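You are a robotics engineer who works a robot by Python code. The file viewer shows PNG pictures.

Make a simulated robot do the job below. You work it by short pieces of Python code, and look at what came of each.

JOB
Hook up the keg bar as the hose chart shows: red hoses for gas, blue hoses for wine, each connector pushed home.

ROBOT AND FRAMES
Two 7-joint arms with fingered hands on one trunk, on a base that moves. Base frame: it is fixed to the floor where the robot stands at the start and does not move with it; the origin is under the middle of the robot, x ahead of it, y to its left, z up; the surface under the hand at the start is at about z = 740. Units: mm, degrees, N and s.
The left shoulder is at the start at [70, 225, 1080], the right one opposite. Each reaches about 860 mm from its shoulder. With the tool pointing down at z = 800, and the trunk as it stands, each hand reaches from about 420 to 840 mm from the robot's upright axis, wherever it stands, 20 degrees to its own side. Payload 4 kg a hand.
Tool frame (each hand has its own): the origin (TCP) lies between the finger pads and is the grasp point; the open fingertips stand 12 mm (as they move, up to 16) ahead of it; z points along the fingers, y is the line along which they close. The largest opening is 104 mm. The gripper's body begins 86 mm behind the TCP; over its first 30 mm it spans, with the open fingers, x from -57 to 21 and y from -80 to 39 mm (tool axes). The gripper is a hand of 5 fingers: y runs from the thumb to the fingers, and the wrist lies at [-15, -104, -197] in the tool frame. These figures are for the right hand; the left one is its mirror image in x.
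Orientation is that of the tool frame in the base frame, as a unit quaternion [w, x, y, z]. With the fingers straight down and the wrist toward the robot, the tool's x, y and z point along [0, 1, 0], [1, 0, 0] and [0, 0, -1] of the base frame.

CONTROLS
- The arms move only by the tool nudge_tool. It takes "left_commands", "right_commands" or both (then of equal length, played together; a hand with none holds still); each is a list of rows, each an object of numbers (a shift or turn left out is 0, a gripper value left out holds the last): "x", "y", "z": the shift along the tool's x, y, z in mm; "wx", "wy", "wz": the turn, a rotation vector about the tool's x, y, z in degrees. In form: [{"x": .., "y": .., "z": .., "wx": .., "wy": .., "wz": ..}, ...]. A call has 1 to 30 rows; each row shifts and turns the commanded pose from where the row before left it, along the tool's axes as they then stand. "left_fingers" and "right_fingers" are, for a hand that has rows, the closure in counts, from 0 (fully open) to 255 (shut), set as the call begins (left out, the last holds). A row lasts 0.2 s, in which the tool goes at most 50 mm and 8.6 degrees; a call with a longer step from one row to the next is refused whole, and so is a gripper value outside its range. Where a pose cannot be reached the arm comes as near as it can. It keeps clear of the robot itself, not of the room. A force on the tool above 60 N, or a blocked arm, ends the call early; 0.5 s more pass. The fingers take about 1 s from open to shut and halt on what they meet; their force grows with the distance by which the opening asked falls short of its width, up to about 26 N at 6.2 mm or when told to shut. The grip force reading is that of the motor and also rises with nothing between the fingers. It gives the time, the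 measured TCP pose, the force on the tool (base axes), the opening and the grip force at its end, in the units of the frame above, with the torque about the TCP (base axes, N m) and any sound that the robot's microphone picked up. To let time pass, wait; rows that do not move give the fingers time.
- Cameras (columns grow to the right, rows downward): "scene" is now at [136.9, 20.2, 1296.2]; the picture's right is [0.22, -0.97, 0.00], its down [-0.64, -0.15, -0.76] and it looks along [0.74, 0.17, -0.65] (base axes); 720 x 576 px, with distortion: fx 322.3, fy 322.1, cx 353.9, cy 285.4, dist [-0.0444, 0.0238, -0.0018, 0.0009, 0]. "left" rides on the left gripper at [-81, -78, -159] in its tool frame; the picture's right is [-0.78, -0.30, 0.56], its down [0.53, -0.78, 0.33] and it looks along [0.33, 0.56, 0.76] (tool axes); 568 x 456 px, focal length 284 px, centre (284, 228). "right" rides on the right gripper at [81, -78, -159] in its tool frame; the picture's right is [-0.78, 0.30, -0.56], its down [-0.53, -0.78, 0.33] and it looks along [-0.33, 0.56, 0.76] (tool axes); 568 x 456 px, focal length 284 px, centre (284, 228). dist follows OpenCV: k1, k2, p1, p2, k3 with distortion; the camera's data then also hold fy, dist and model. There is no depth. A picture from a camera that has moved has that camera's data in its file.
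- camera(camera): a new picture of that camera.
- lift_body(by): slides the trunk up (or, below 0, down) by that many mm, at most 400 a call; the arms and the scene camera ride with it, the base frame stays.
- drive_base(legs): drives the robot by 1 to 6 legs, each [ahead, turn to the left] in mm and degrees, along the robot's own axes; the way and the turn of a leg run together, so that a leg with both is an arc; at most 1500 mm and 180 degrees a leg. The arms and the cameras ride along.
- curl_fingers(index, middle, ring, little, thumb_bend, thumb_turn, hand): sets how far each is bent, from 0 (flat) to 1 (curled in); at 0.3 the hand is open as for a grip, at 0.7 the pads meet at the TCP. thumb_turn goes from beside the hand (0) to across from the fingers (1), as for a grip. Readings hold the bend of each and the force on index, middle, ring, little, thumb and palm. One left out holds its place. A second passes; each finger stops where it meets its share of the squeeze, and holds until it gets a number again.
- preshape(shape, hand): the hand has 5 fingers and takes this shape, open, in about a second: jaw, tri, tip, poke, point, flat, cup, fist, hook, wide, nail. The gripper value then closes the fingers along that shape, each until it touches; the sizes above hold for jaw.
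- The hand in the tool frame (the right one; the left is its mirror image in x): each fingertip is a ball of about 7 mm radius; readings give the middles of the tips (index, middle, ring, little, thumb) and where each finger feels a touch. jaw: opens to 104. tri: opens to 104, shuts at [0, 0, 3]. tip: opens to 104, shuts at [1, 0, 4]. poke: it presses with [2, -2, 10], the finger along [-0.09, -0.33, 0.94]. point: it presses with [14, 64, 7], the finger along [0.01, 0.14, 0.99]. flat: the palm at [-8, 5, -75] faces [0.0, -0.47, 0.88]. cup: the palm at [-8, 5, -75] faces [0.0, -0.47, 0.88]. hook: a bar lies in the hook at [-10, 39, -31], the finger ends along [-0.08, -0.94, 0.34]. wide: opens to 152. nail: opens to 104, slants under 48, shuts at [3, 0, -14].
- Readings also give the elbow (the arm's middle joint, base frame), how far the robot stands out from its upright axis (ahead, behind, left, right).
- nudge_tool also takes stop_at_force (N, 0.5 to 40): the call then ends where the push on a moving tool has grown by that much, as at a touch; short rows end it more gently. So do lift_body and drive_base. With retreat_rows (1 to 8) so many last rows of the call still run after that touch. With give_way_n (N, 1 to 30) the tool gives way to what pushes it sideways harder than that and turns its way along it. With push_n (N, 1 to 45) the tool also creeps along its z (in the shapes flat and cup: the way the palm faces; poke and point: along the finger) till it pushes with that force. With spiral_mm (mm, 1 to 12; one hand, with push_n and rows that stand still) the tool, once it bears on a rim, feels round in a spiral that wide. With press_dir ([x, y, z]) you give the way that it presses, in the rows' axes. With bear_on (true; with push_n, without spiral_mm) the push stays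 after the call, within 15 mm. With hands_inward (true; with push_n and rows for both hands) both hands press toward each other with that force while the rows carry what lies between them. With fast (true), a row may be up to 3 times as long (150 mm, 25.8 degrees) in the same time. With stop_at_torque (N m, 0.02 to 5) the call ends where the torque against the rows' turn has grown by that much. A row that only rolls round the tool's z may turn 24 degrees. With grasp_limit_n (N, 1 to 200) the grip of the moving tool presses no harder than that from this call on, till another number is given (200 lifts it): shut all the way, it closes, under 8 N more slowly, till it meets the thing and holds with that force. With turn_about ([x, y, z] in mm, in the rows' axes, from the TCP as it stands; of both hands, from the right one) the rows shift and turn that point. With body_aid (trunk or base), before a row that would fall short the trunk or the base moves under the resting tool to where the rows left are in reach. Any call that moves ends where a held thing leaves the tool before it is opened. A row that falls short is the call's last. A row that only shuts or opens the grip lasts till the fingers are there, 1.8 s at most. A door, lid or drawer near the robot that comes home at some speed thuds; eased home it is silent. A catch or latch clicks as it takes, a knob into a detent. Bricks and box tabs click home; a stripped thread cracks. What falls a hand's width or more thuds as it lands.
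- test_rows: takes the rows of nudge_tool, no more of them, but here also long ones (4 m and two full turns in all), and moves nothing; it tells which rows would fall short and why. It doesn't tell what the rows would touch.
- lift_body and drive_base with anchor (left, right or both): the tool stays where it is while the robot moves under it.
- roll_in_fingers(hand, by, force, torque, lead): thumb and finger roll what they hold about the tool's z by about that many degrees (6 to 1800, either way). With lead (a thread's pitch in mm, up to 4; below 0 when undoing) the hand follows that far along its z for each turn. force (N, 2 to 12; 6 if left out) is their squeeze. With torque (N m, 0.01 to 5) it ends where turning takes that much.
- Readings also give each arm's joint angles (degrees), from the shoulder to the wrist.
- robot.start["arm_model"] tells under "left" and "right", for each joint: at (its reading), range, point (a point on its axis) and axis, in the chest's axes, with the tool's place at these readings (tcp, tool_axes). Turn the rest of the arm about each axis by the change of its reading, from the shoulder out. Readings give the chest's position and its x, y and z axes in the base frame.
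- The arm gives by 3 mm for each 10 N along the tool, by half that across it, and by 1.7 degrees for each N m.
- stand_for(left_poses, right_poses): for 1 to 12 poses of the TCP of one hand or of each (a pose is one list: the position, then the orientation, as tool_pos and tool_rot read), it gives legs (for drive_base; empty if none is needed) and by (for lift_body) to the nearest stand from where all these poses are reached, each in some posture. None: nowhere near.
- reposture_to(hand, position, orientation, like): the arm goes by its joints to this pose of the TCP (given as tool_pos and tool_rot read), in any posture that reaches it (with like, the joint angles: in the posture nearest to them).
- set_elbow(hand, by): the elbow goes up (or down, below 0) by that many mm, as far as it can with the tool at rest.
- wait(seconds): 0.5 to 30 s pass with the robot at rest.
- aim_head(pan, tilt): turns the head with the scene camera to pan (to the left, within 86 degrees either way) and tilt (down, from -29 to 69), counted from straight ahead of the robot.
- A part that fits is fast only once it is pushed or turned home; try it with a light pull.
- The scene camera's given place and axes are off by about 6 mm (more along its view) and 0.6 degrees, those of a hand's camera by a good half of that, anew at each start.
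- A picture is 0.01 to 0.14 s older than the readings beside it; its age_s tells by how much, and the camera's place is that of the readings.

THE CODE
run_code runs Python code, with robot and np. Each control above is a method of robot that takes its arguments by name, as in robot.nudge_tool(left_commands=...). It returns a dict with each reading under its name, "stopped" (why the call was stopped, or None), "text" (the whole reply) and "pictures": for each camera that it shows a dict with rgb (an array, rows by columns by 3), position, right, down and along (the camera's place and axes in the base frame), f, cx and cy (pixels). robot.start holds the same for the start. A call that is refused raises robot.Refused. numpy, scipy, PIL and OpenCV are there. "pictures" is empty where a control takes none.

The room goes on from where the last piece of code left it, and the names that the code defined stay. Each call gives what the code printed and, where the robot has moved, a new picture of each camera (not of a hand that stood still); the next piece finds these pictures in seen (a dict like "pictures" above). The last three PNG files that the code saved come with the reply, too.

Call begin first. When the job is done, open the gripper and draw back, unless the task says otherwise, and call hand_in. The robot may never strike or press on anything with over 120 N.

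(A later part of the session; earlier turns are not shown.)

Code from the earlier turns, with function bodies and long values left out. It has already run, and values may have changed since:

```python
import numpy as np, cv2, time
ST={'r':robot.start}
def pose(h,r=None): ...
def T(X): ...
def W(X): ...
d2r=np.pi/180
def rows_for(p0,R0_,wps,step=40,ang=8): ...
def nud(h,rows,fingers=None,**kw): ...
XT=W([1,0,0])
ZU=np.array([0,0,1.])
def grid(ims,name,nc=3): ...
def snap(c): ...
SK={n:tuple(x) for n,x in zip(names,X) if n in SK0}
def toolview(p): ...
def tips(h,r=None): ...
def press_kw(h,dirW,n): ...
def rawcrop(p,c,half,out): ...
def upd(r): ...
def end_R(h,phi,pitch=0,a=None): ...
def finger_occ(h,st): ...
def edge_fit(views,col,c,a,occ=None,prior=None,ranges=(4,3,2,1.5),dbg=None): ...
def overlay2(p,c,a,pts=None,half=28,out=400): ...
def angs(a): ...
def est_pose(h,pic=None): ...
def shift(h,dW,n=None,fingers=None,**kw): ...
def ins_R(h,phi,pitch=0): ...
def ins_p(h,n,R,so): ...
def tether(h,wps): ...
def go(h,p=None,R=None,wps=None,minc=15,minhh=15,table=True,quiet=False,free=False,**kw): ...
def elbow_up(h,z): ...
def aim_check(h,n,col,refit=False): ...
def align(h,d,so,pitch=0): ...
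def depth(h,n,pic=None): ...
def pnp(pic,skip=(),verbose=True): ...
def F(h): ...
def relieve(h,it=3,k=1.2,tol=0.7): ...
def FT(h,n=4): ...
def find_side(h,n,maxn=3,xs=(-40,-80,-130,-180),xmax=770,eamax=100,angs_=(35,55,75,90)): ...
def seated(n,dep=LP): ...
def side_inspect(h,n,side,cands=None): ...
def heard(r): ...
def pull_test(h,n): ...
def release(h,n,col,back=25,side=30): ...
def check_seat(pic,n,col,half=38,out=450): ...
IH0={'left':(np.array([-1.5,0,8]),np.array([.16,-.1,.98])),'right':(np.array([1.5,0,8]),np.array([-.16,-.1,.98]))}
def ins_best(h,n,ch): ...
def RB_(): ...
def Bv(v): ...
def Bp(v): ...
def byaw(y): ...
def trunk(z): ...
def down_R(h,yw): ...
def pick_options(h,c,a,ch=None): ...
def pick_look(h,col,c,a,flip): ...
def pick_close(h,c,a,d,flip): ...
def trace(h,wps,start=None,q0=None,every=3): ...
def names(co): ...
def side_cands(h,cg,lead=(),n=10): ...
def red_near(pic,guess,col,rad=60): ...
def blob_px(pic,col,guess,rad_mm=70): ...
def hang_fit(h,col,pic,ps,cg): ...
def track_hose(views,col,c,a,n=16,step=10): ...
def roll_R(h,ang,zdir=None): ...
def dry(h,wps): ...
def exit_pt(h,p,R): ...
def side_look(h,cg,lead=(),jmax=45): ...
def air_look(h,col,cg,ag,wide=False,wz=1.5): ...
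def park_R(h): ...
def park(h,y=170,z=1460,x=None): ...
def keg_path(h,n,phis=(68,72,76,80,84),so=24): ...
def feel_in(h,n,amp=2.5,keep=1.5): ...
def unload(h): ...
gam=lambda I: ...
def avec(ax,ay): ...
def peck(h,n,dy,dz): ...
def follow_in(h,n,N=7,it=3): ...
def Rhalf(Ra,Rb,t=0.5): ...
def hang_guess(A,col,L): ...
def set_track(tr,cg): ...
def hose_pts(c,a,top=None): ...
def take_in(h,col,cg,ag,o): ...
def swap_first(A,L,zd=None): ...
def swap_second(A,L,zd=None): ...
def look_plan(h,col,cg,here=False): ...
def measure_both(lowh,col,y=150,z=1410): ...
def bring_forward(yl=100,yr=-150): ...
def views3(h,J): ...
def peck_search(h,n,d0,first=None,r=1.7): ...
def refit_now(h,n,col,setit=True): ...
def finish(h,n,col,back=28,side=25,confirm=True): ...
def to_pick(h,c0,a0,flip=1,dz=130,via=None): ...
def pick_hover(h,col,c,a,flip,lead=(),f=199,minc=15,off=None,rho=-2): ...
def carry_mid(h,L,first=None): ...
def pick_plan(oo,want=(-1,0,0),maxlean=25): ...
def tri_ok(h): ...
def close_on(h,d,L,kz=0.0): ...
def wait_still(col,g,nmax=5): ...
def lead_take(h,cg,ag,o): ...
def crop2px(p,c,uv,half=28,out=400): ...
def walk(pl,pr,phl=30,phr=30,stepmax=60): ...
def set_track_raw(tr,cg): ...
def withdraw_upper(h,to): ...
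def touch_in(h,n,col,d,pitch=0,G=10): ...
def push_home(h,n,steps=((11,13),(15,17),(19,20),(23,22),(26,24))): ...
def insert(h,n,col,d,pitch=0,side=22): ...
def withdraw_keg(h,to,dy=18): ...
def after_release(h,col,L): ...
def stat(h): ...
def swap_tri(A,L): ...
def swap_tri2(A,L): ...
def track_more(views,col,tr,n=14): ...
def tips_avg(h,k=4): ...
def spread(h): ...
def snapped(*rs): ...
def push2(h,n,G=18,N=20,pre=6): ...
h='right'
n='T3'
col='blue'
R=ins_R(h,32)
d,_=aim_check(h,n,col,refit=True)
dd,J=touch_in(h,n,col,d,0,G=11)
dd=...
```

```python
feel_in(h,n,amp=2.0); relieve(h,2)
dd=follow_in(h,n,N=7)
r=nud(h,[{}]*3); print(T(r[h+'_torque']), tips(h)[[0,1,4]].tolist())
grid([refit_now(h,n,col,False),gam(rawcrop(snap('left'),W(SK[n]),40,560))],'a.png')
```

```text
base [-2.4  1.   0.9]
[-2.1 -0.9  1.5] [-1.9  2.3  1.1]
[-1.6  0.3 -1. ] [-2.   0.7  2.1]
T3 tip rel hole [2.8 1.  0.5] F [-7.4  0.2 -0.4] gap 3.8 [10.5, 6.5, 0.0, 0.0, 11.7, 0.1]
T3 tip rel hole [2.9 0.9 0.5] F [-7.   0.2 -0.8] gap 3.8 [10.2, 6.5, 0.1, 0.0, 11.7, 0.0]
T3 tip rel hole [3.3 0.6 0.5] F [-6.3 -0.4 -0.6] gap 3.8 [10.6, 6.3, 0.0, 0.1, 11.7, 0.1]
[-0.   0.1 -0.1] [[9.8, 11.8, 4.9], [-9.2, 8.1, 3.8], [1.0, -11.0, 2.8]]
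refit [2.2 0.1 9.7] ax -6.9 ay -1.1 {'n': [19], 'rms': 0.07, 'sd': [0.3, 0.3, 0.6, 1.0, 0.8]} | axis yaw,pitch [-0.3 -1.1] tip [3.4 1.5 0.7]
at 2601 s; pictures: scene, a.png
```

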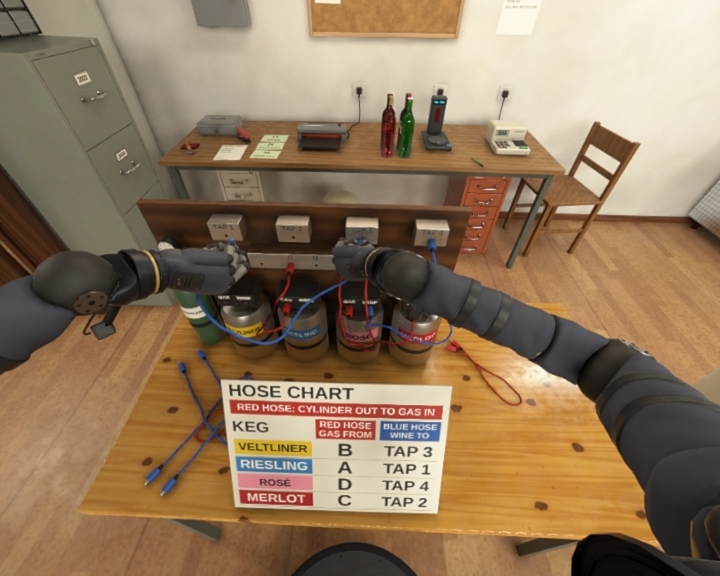

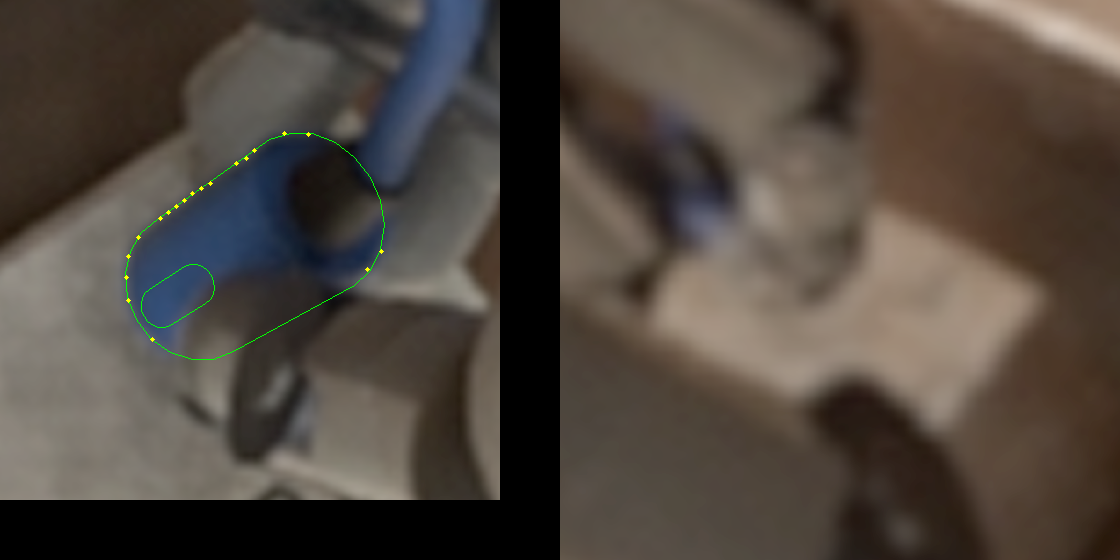

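```python
refit_now(h,n,col,True)
ok=push2(h,n,G=18,N=20); print(ok)
grid([refit_now(h,n,col,False),gam(rawcrop(snap('left'),W(SK[n]),40,560))],'a.png')
```

```text
refit [2.2 0.1 9.7] ax -6.9 ay -1.3 {'n': [19], 'rms': 0.07, 'sd': [0.3, 0.3, 0.6, 1.0, 0.7]} | axis yaw,pitch [-0.4 -1. ] tip [3.5 1.5 0.7]
T3 tip rel hole [3.3 0.8 1.2] F [-5.9  0.7 -0.6] gap 4.0 [16.6, 13.9, 0.0, 0.0, 17.0, 0.0]
spread 15.6
T3 tip rel hole [3.9 2.4 2.2] F [-12.    0.1  -0.7] gap 3.8 [16.9, 12.6, 0.0, 0.0, 18.4, 0.1]
  spread 15.6 [[7.5, 11.8, 3.7], [-8.1, 7.6, 4.3], [1.2, -10.6, 3.5]]
T3 tip rel hole [4.8 3.5 2.2] F [-17.2  -1.3  -1.1] gap 3.6 [16.2, 10.4, 0.0, 0.1, 19.2, 0.1]
  spread 17.1 [[9.0, 12.4, 4.4], [-8.1, 7.6, 4.3], [1.2, -10.6, 3.5]]
T3 tip rel hole [4.1 0.3 2. ] F [-6.8  1.  -1. ] gap 4.4 [9.1, 6.6, 0.1, 0.0, 13.7, 0.0]
False
refit [2.  1.2 9.2] ax -6.3 ay -2.7 {'n': [21], 'rms': 0.05, 'sd': [0.3, 0.4, 0.7, 1.0, 0.7]} | axis yaw,pitch [-1.8 -0.7] tip [4.1 1.4 1.6]
at 2615 s; pictures: scene, a.png
```

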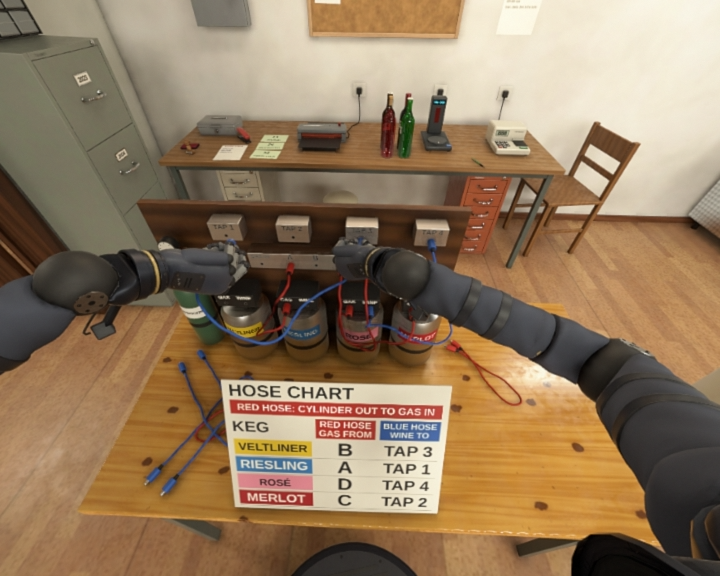

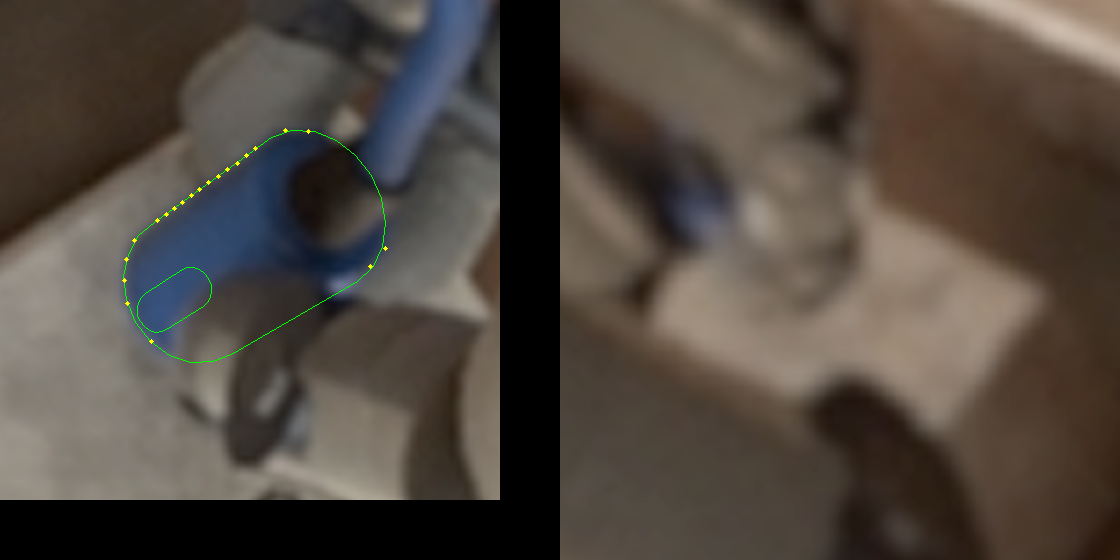

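```python
refit_now(h,n,col,True)
ok=push2(h,n,G=20,N=26); print(ok)
grid([refit_now(h,n,col,False),gam(rawcrop(snap('left'),W(SK[n]),40,560))],'a.png')
```

```text
refit [2.  1.2 9.2] ax -6.3 ay -2.6 {'n': [20], 'rms': 0.06, 'sd': [0.3, 0.4, 0.7, 1.0, 0.8]} | axis yaw,pitch [-1.8 -0.8] tip [4.1 1.4 1.6]
T3 tip rel hole [ 4.9 -4.1 -0.3] F [-5.3 -0.5 -0.6] gap 2.3 [16.0, 0.0, 0.0, 0.0, 19.1, 0.0]
spread 21.1
T3 tip rel hole [ 5.9 -3.2  0.1] F [-16.   -2.5   0.6] gap 3.0 [14.3, 0.0, 0.0, 0.0, 23.7, 0.0]
  spread 21.9 [[11.1, 13.7, 5.3], [-10.8, 0.9, 1.5], [-2.3, -4.7, 0.9]]
T3 tip rel hole [ 5.5 -3.1  1.4] F [-7.   0.3  2.1] gap 2.4 [14.7, 19.0, 0.1, 0.0, 13.7, 0.1]
False
refit [1.8 5.3 8.5] ax -11.8 ay -1.6 {'n': [17], 'rms': 0.13, 'sd': [0.4, 0.4, 0.8, 1.2, 0.8]} | axis yaw,pitch [1.9 3.8] tip [5.3 2.3 1.3]
at 2630 s; pictures: scene, right, a.png
```

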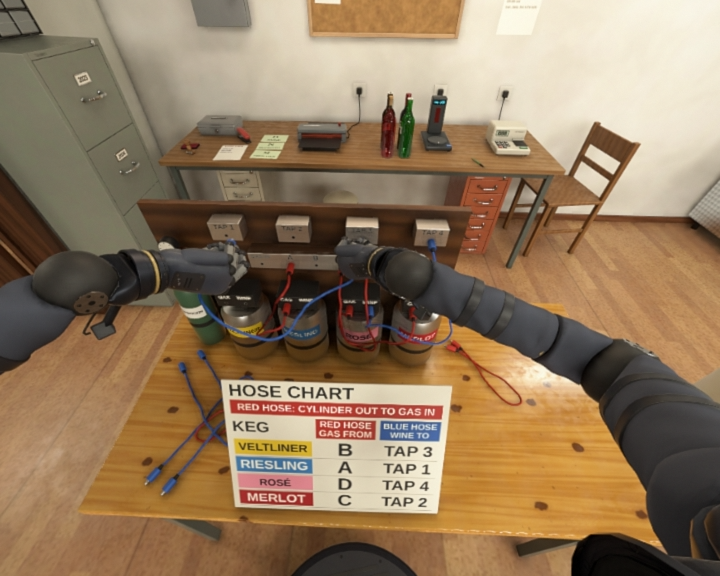

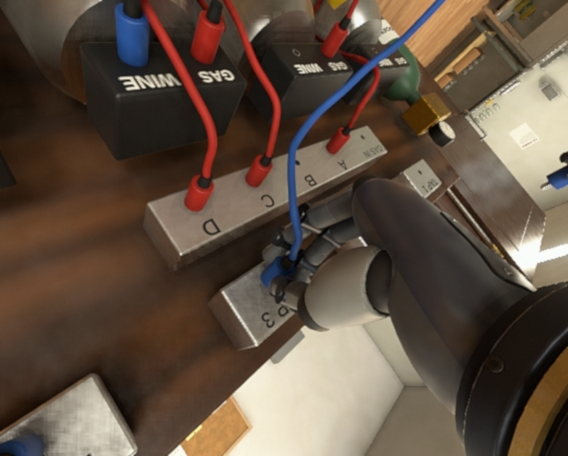

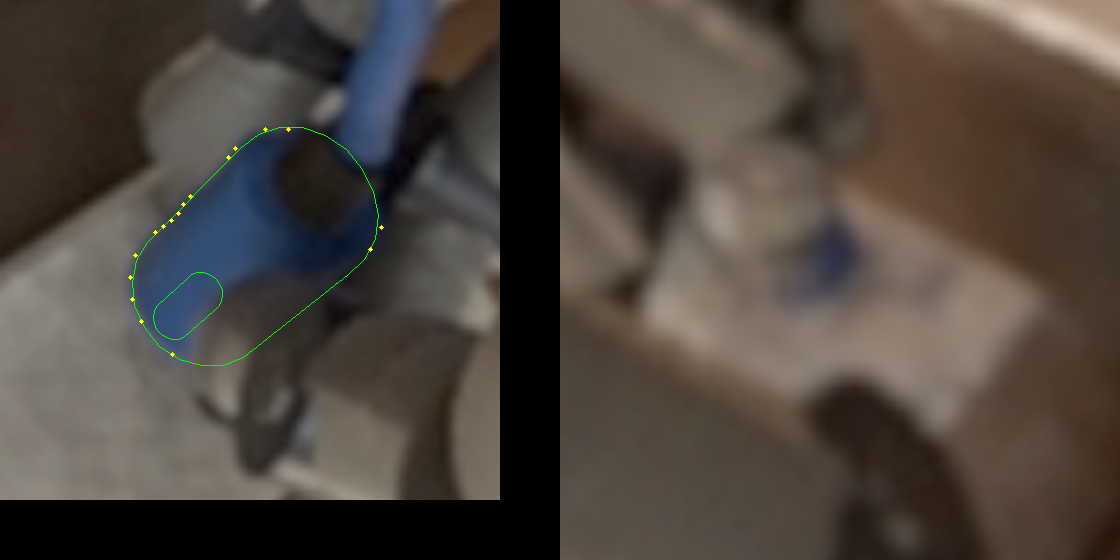

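```python
refit_now(h,n,col,True)
f=F(h); shift(h,XT*(f[0]+3)/1.9,n=2); relieve(h,2)
go('left',W([650,190,1380]),ins_R('left',30),step=15,ang=7,quiet=True)
nud(h,[{}]*5,fingers=255,grasp_limit_n=5); f=relieve(h,3,tol=0.5); depth(h,n); print(tips(h)[[0,1,4]].tolist(),ST['r'].get(h+'_touch'))
grid([refit_now(h,n,col,True),gam(rawcrop(snap('left'),W(SK[n]),40,560)),gam(rawcrop(snap('scene'),W(SK[n])-XT*15,40,560))],'a.png')
```

```text
refit [1.7 5.4 8.4] ax -11.3 ay -2.4 {'n': [15], 'rms': 0.13, 'sd': [0.4, 0.5, 0.8, 1.4, 0.8]} | axis yaw,pitch [0.9 3.7] tip [5.2 2.  1.3]
T3 tip rel hole [5.5 0.8 2.1] F [-3.4 -0.1  0.4] gap 2.0 [11.4, 13.0, 0.0, 0.1, 4.4, 0.0]
[[11.3, 16.4, 5.7], [-9.5, 0.9, 1.2], [0.0, -5.6, 1.1]] [[8.8, 12.5, 4.9], [-4.2, 4.9, 4.2], None, None, [-1.2, -1.5, 2.3]]
refit [2.1 6.  8.3] ax -12.8 ay -0.8 {'n': [18], 'rms': 0.08, 'sd': [0.3, 0.3, 0.6, 1.2, 0.7]} | axis yaw,pitch [3.  4.1] tip [5.5 2.4 1.8]
at 2642 s; pictures: scene, left, a.png
```

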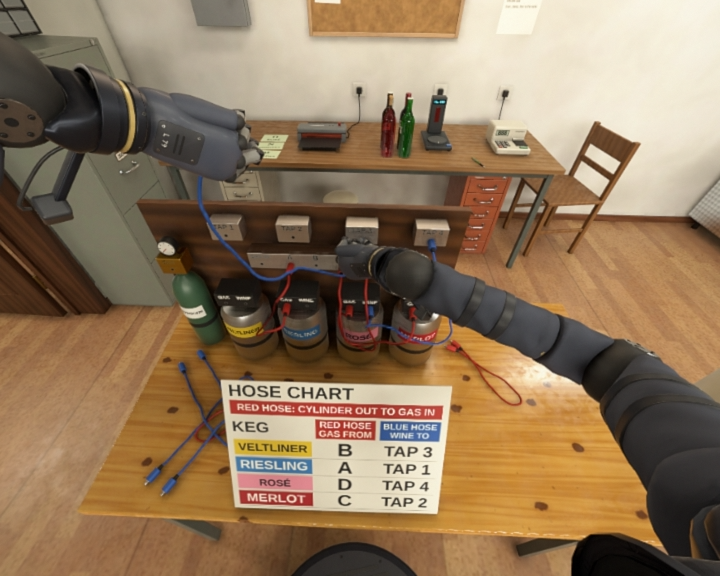

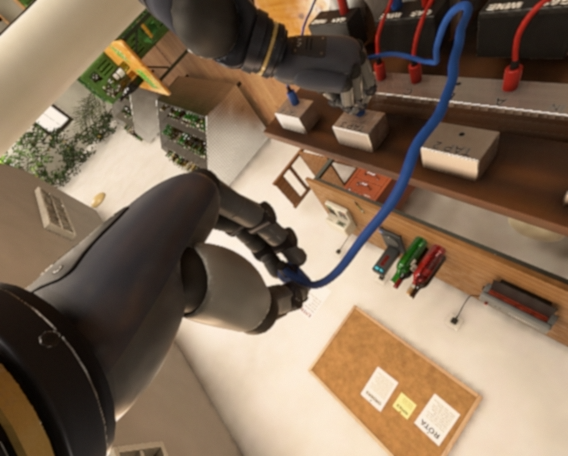

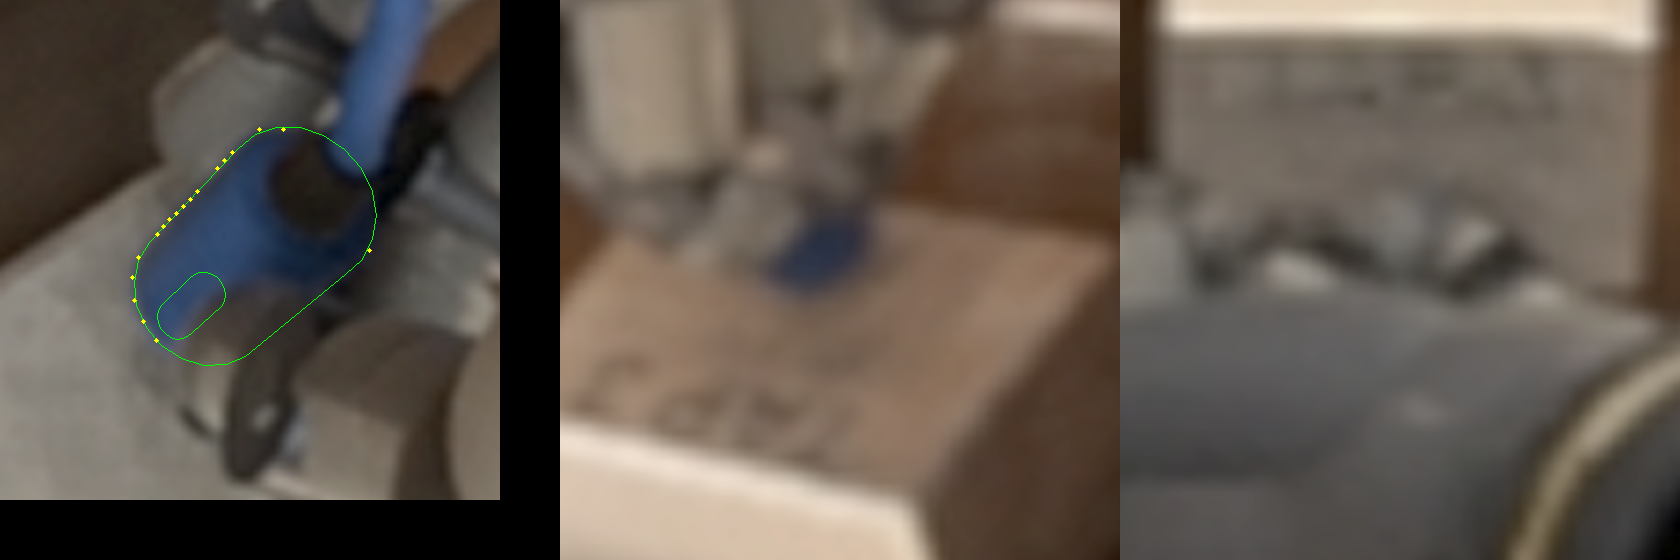

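```python
b=ST['r'][h+'_bend']; print(b)
f=F(h); shift(h,XT*(f[0]+1.5)/1.9,n=1)
r=upd(robot.curl_fingers(hand=h,index=0.55,middle=float(b[1]),thumb_bend=0.63)); print(r[h+'_bend'],r[h+'_finger forces'],T(r[h+'_force']),heard(r),tips(h)[[0,1,4]].tolist())
r=nud(h,[dict(x=-2.2,y=1.0)]*2); print(r[h+'_bend'],r[h+'_finger forces'],T(r[h+'_force']),heard(r),tips(h)[[0,1,4]].tolist())
pr=snap(h); p,R=pose(h)
grid([gam(rawcrop(pr,W(SK[n])-XT*20,35,560)),gam(rawcrop(snap('left'),W(SK[n]),40,560))],'a.png')
```

```text
[0.61, 0.72, 1.0, 1.0, 0.71, 1.0]
[0.56, 0.72, 1.0, 1.0, 0.63, 1.0] [0.1, 1.0, 0.0, 0.0, 0.0, 0.0] [-0.5 -0.6  1.4] [] [[12.0, 23.3, 5.8], [-10.2, 3.4, 0.1], [0.2, -17.4, 1.8]]
[0.55, 0.72, 1.0, 1.0, 0.62, 1.0] [0.0, 0.0, 0.1, 0.0, 0.1, 0.0] [ 0.   0.  -0.3] [] [[11.9, 24.8, 5.5], [-10.0, 3.5, 1.4], [0.2, -17.4, 1.8]]
at 2646 s; pictures: scene, right, a.png
```

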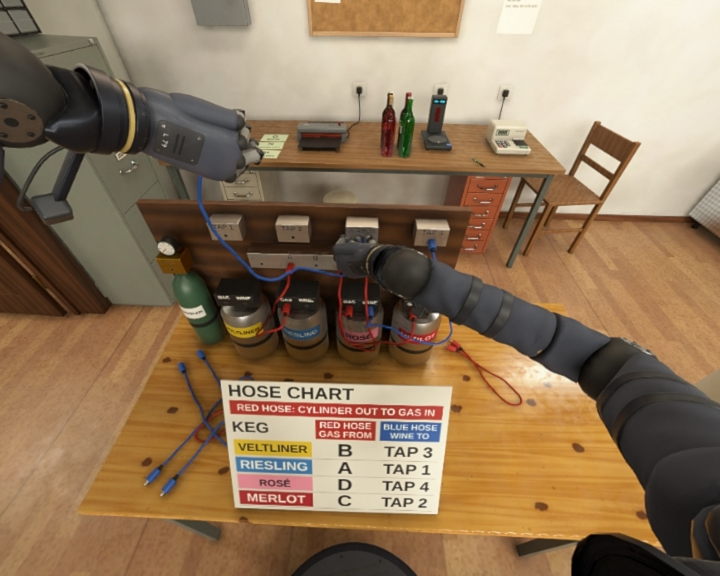

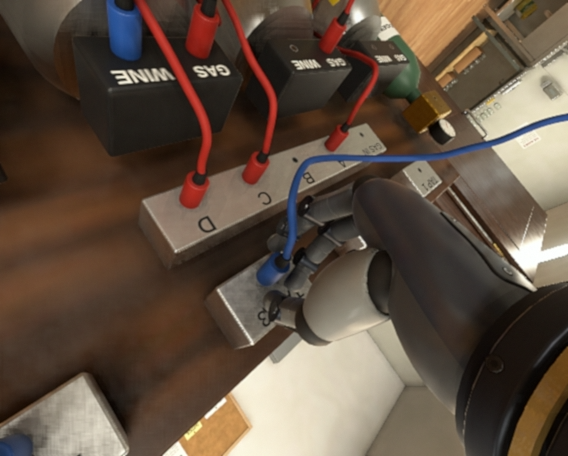

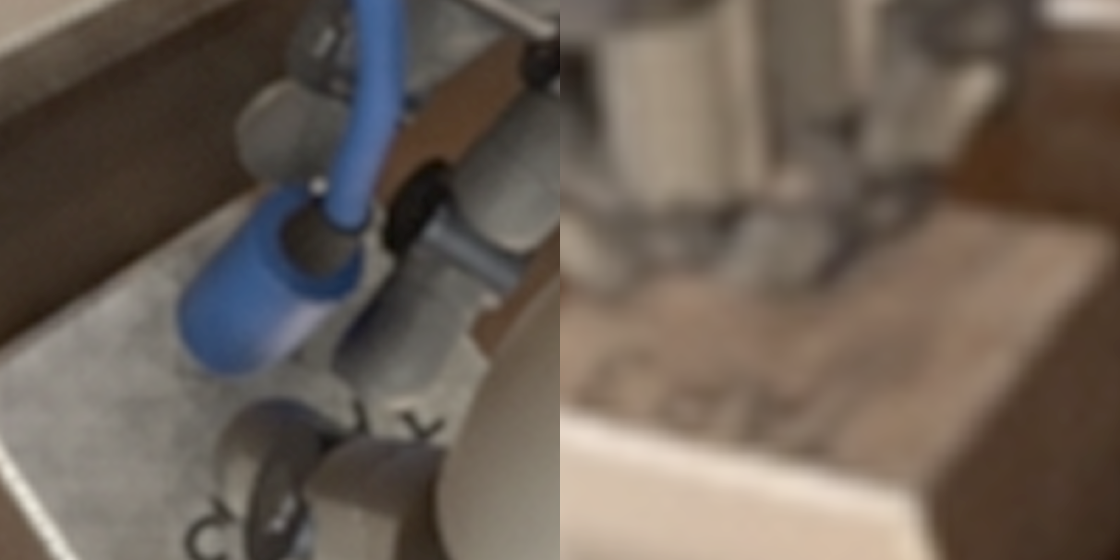

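```python
r=upd(robot.curl_fingers(hand=h,middle=0.57)); print(r[h+'_finger forces'],heard(r))
r=nud(h,[{}]*3,fingers=185); print(r[h+'_shape'],r[h+'_finger forces'],tips(h)[[0,1,4]].tolist())
def free_fit(h,n,col,c0=None,a0=None,dep=5):
    """connector sitting in socket n: fit in own camera, tool frame"""
    pic=snap(h); tv=toolview(pic); p,R=est_pose(h,pic); dbg={}
    if c0 is None: a0=R.T@XT; c0=R.T@(W(SK[n])+W([0,1.2,1.0])+XT*(dep-22)-p)
    c,a,inf=edge_fit([tv],col,c0,a0,finger_occ(h,pic['st']),prior=lambda c,a:np.r_[(c-c0)*0.3,(a-a0)*3],dbg=dbg,ranges=(5,3,2,1.5))
    print('free fit c',c,angs(a),inf,'| axis yaw,pitch',T(R@a)[1:]/d2r,'tip',T(p+R@(c+a*22)-W(SK[n])))
    return c,a,gam(overlay2(tv,c,a,dbg.get(0),25,500))
c,a,I=free_fit(h,n,col); grid([I,gam(rawcrop(snap('left'),W(SK[n]),40,500))],'a.png')
```

```text
[0.1, 0.0, 0.0, 0.1, 0.1, 0.0] []
tri [0.0, 0.1, 0.1, 0.1, 0.1, 0.0] [[8.4, 21.8, 3.4], [-8.8, 20.9, 4.1], [0.0, -21.7, 2.9]]
free fit c [6.  5.4 8.1] ax -10.5 ay -6.8 {'n': [27], 'rms': 0.09, 'sd': [1.2, 1.4, 2.6, 1.3, 0.7]} | axis yaw,pitch [-3.2  5.3] tip [6.2 0.6 1.1]
at 2648 s; pictures: scene, a.png
```

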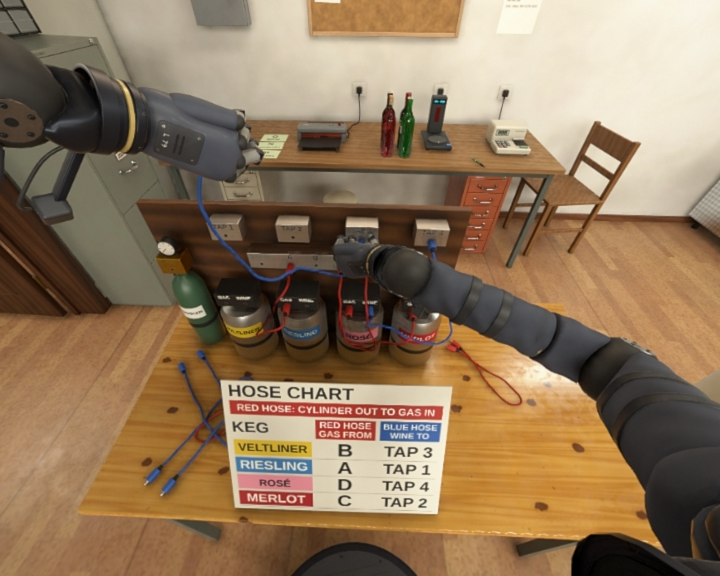

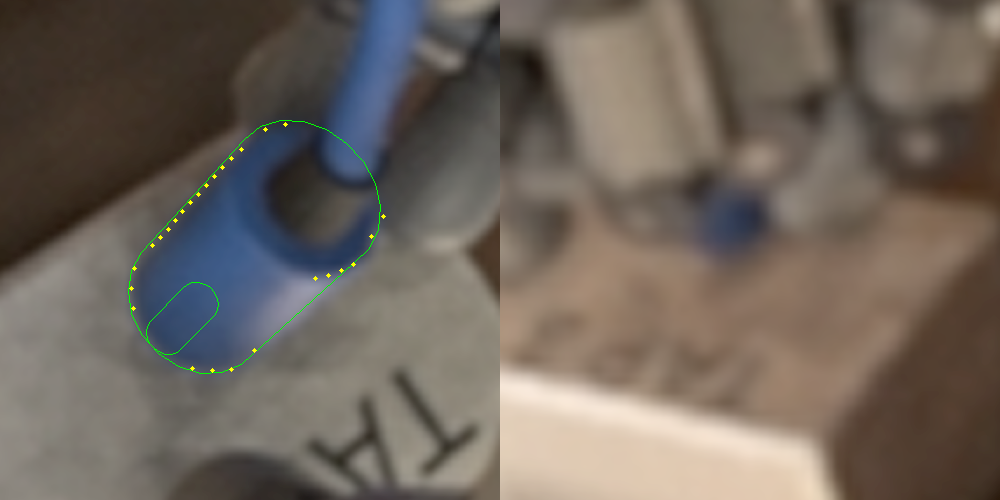

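```python
def to_axis(h,n,Xtcp,phi,off=(0,1.5),hb=(1.2,1.0),step=4,pitch=0):
    pe,Re=est_pose(h); p,R=pose(h); Rt=end_R(h,phi,pitch)
    pt=W(SK[n])+W([Xtcp,hb[0],hb[1]])-Rt@np.array([off[0],off[1],0.])
    Rc=Rt@Re.T@R; pc=p+(pt-pe)
    return nud(h,rows_for(p,R,[(pc,Rc)],step,2),stop_at_force=2.5)
r=to_axis(h,n,-43,32); print(r['stopped'],r[h+'_finger forces'],heard(r))
c,a,I=free_fit(h,n,col); grid([I,gam(rawcrop(snap('left'),W(SK[n])-XT*20,40,500)),gam(rawcrop(snap('scene'),W(SK[n])-XT*20,40,500))],'a.png')
```

```text
None [0.1, 0.0, 0.0, 0.0, 0.0, 0.0] []
free fit c [ 1.1  2.3 28.4] ax -4.5 ay -3.6 {'n': [31], 'rms': 0.13, 'sd': [1.2, 1.3, 2.8, 1.4, 1.0]} | axis yaw,pitch [-0.8  5.5] tip [7.3 1.6 1.2]
at 2650 s; pictures: scene, right, a.png
```

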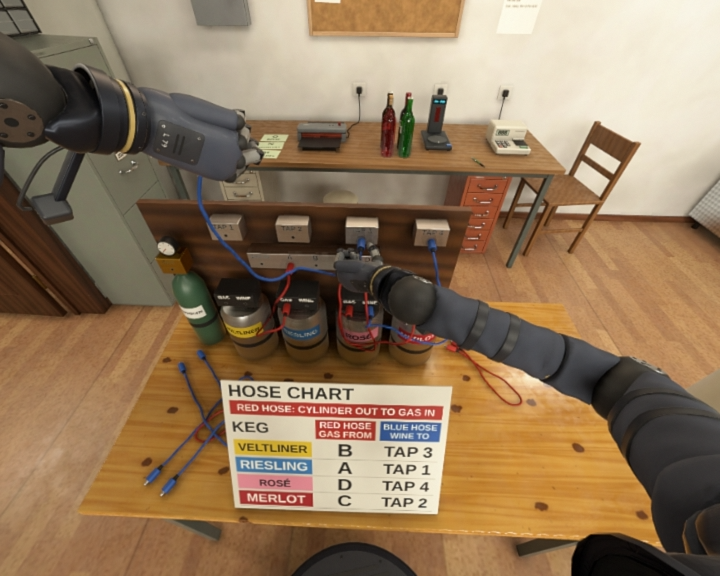

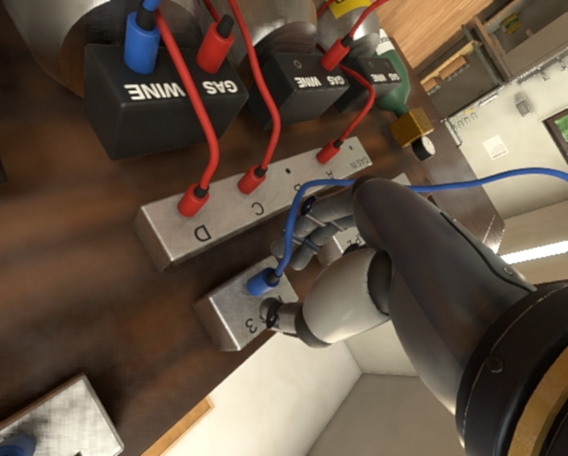

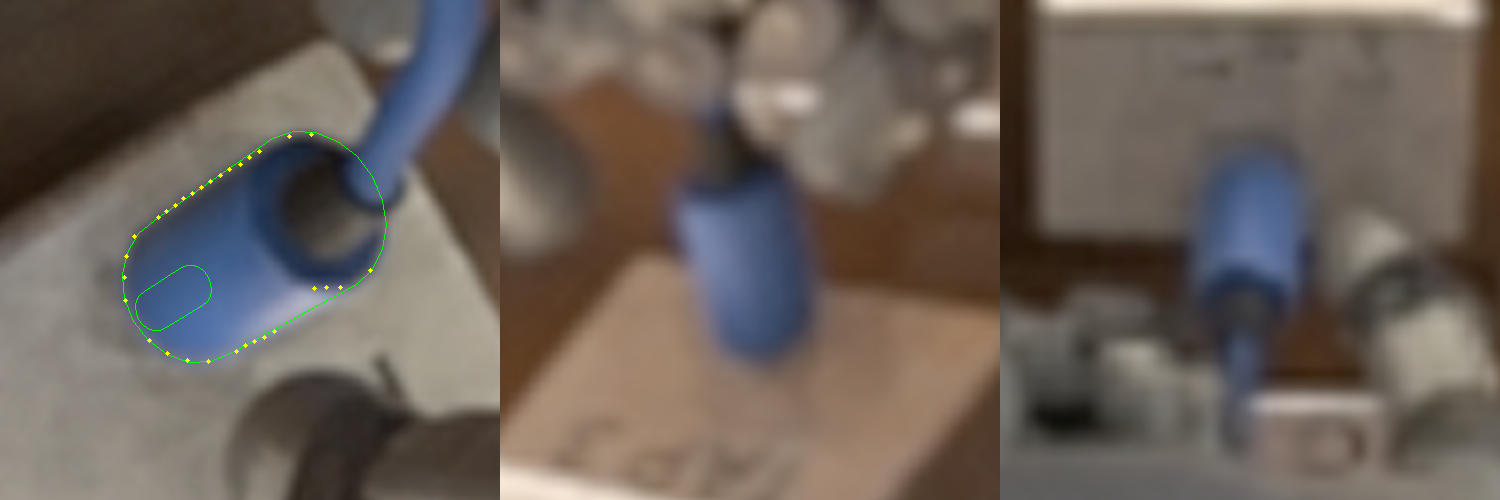

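```python
nud(h,[dict(x=0.5,y=0.5,z=1.5)])
r=nud(h,[{}]*5,fingers=225,grasp_limit_n=3); print(r[h+'_finger forces'],tips(h)[[0,1,4]].tolist(),T(r[h+'_force']))
r=nud(h,[{}]*6,fingers=255,grasp_limit_n=3); print(r[h+'_finger forces'],tips(h)[[0,1,4]].tolist(),T(r[h+'_force']),r.get(h+'_touch'),heard(r))
c,a,I=free_fit(h,n,col,c-[0.5,0.5,1.5],a); grid([I,gam(rawcrop(snap('left'),W(SK[n])-XT*20,40,500)),gam(rawcrop(snap('scene'),W(SK[n])-XT*20,40,500))],'a.png')
```

```text
[0.1, 0.0, 0.0, 0.1, 0.0, 0.0] [[7.5, 13.1, 3.6], [-8.7, 11.9, 3.8], [-0.5, -14.1, 3.0]] [-0.5  0.2 -0.2]
[2.7, 3.1, 0.1, 0.0, 2.2, 0.0] [[8.9, 7.0, 5.3], [-7.9, 4.0, 3.9], [-0.5, -9.7, 2.9]] [-0.3  1.5  0.2] [[6.9, 1.3, 4.6], [-3.8, 0.5, 11.0], None, None, [2.1, -3.8, 4.2]] []
free fit c [ 1.6 -0.4 27.6] ax -8.8 ay 7.6 {'n': [27], 'rms': 0.06, 'sd': [1.2, 1.3, 2.7, 4.3, 3.2]} | axis yaw,pitch [10.8  3.3] tip [8.1 3.7 2.3]
at 2654 s; pictures: scene, right, a.png
```

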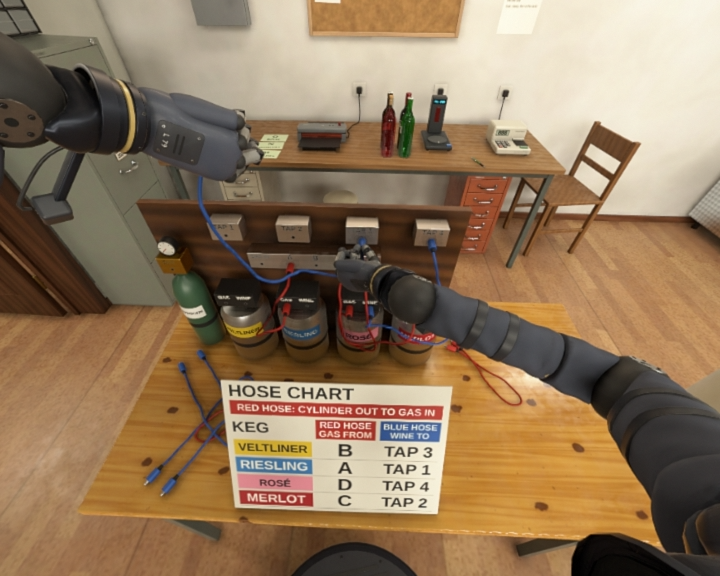

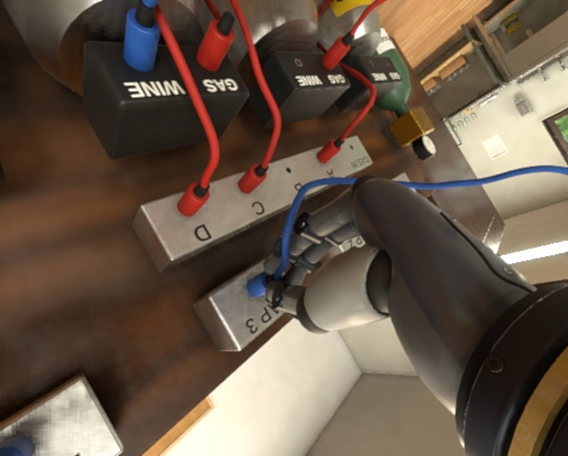

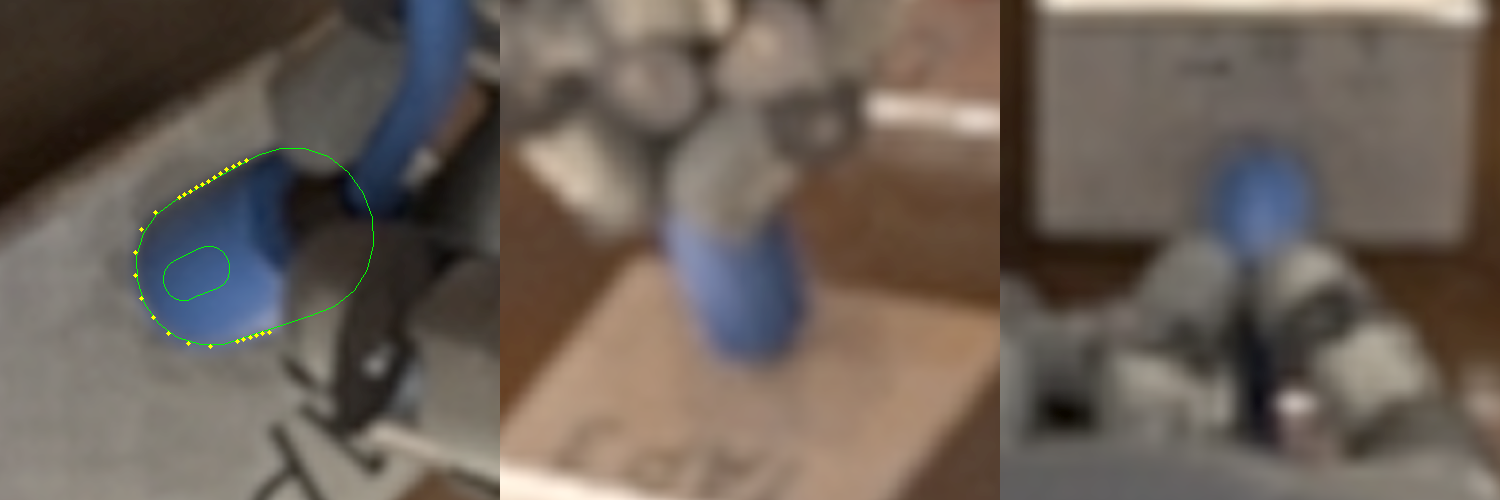

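```python
r=nud(h,[{}]*4,fingers=222); nud(h,[dict(x=3.0,y=1.0,z=-0.7)])
c,a,I0=free_fit(h,n,col); print('boot at',c-a*(c[2]-4))
r=nud(h,[{}]*7,fingers=255,grasp_limit_n=3); print(r[h+'_finger forces'],tips(h)[[0,1,4]].tolist(),T(r[h+'_force']),r.get(h+'_touch'),heard(r))
c,a,I=free_fit(h,n,col); grid([I0,I,gam(rawcrop(snap('left'),W(SK[n])-XT*20,40,500)),gam(rawcrop(snap('scene'),W(SK[n])-XT*20,40,500))],'a.png')
```

```text
free fit c [-2.  -0.8 26.3] ax -5.6 ay 3.1 {'n': [22], 'rms': 0.07, 'sd': [1.3, 1.3, 2.8, 1.4, 1.2]} | axis yaw,pitch [5.3 2.9] tip [6.8 1.9 1.2]
boot at [ 0.1 -1.9  4.1]
[0.8, 0.8, 0.0, 0.0, 1.7, 0.0] [[9.6, 4.0, 4.0], [-8.2, 6.7, 3.2], [-0.3, -10.1, 1.8]] [0.3 0.1 0.1] [[2.5, 1.7, 5.1], [-7.8, 4.6, 9.7], None, None, [0.0, -4.2, 2.7]] []
free fit c [-1.8 -0.7 24.6] ax -6.5 ay 4.4 {'n': [18], 'rms': 0.06, 'sd': [1.3, 1.6, 2.7, 7.3, 5.2]} | axis yaw,pitch [7. 3.] tip [5.4 2.4 1. ]
at 2658 s; pictures: scene, right, a.png
```

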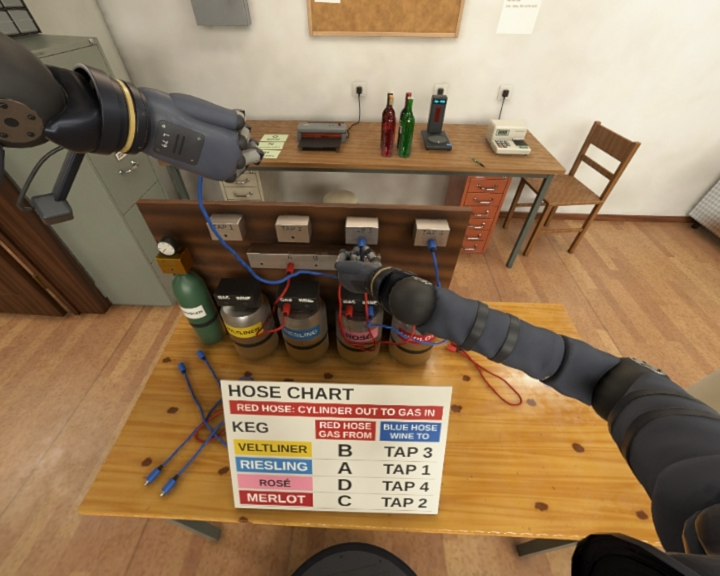

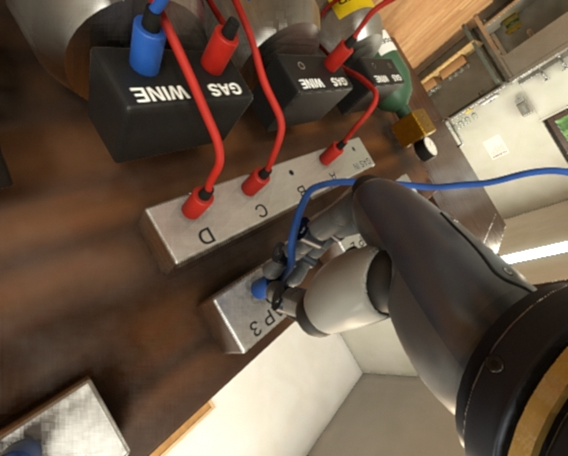

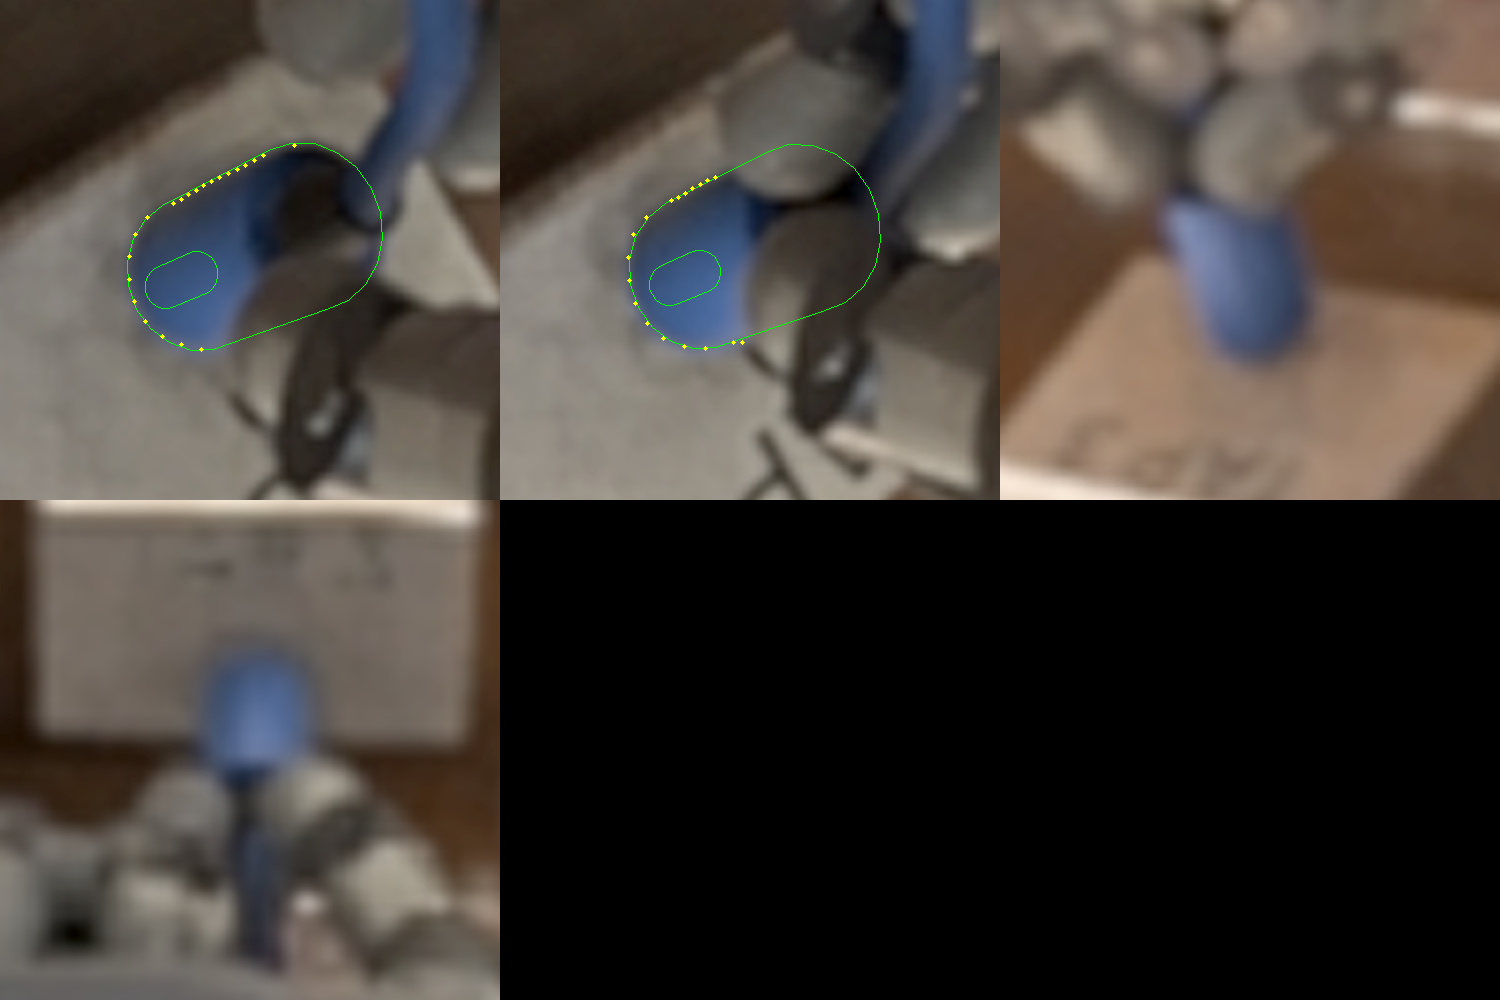

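```python
def pr_(r): print('F',T(r[h+'_force']),r[h+'_finger forces'],tips(h)[[0,1,4]].tolist(),heard(r),'tcp',T(est_pose(h)[0]-W(SK[n])))
shift(h,W([2.0,0,0]),n=2); r=nud(h,[{}]*2,fingers=255,grasp_limit_n=5); pr_(r)
shift(h,W([0.5,3.2,1.8]),n=3); r=nud(h,[{}]*2); pr_(r)
r=nud(h,[{}]*4,**press_kw(h,XT,6)); pr_(r); print(r.get(h+'_touch'))
c,a,I=free_fit(h,n,col); grid([I,gam(rawcrop(snap('left'),W(SK[n])-XT*20,40,500)),gam(rawcrop(snap('scene'),W(SK[n])-XT*20,40,500))],'a.png')
```

```text
F [-2.4 -0.6  0.2] [0.4, 0.4, 0.0, 0.0, 3.9, 0.0] [[8.9, 2.3, 4.1], [-8.2, 6.3, 1.1], [-0.1, -9.1, 3.2]] [] tcp [-41.   -0.3  -2.1]
F [-4.2 -1.7  0.5] [2.3, 1.5, 0.0, 0.0, 5.9, 0.0] [[9.0, 1.9, 3.9], [-8.9, 4.6, 2.9], [-0.6, -7.8, 2.8]] [] tcp [-41.6   3.4  -0. ]
F [-4.4 -1.8 -0.3] [3.0, 1.5, 0.1, 0.0, 6.2, 0.1] [[9.0, 1.9, 3.9], [-8.9, 4.6, 2.9], [-0.6, -7.8, 2.8]] [] tcp [-41.3   3.8   0.4]
[[5.0, 3.7, 7.8], [-3.7, 2.8, 3.0], None, None, [-0.6, -3.0, 4.4]]
free fit c [ 0.8 -1.8 23. ] ax -3.1 ay 3.3 {'n': [21], 'rms': 0.04, 'sd': [1.2, 1.2, 2.6, 4.4, 4.4]} | axis yaw,pitch [4.3 0.8] tip [4.6 3.1 1.6]
at 2663 s; pictures: scene, right, a.png
```

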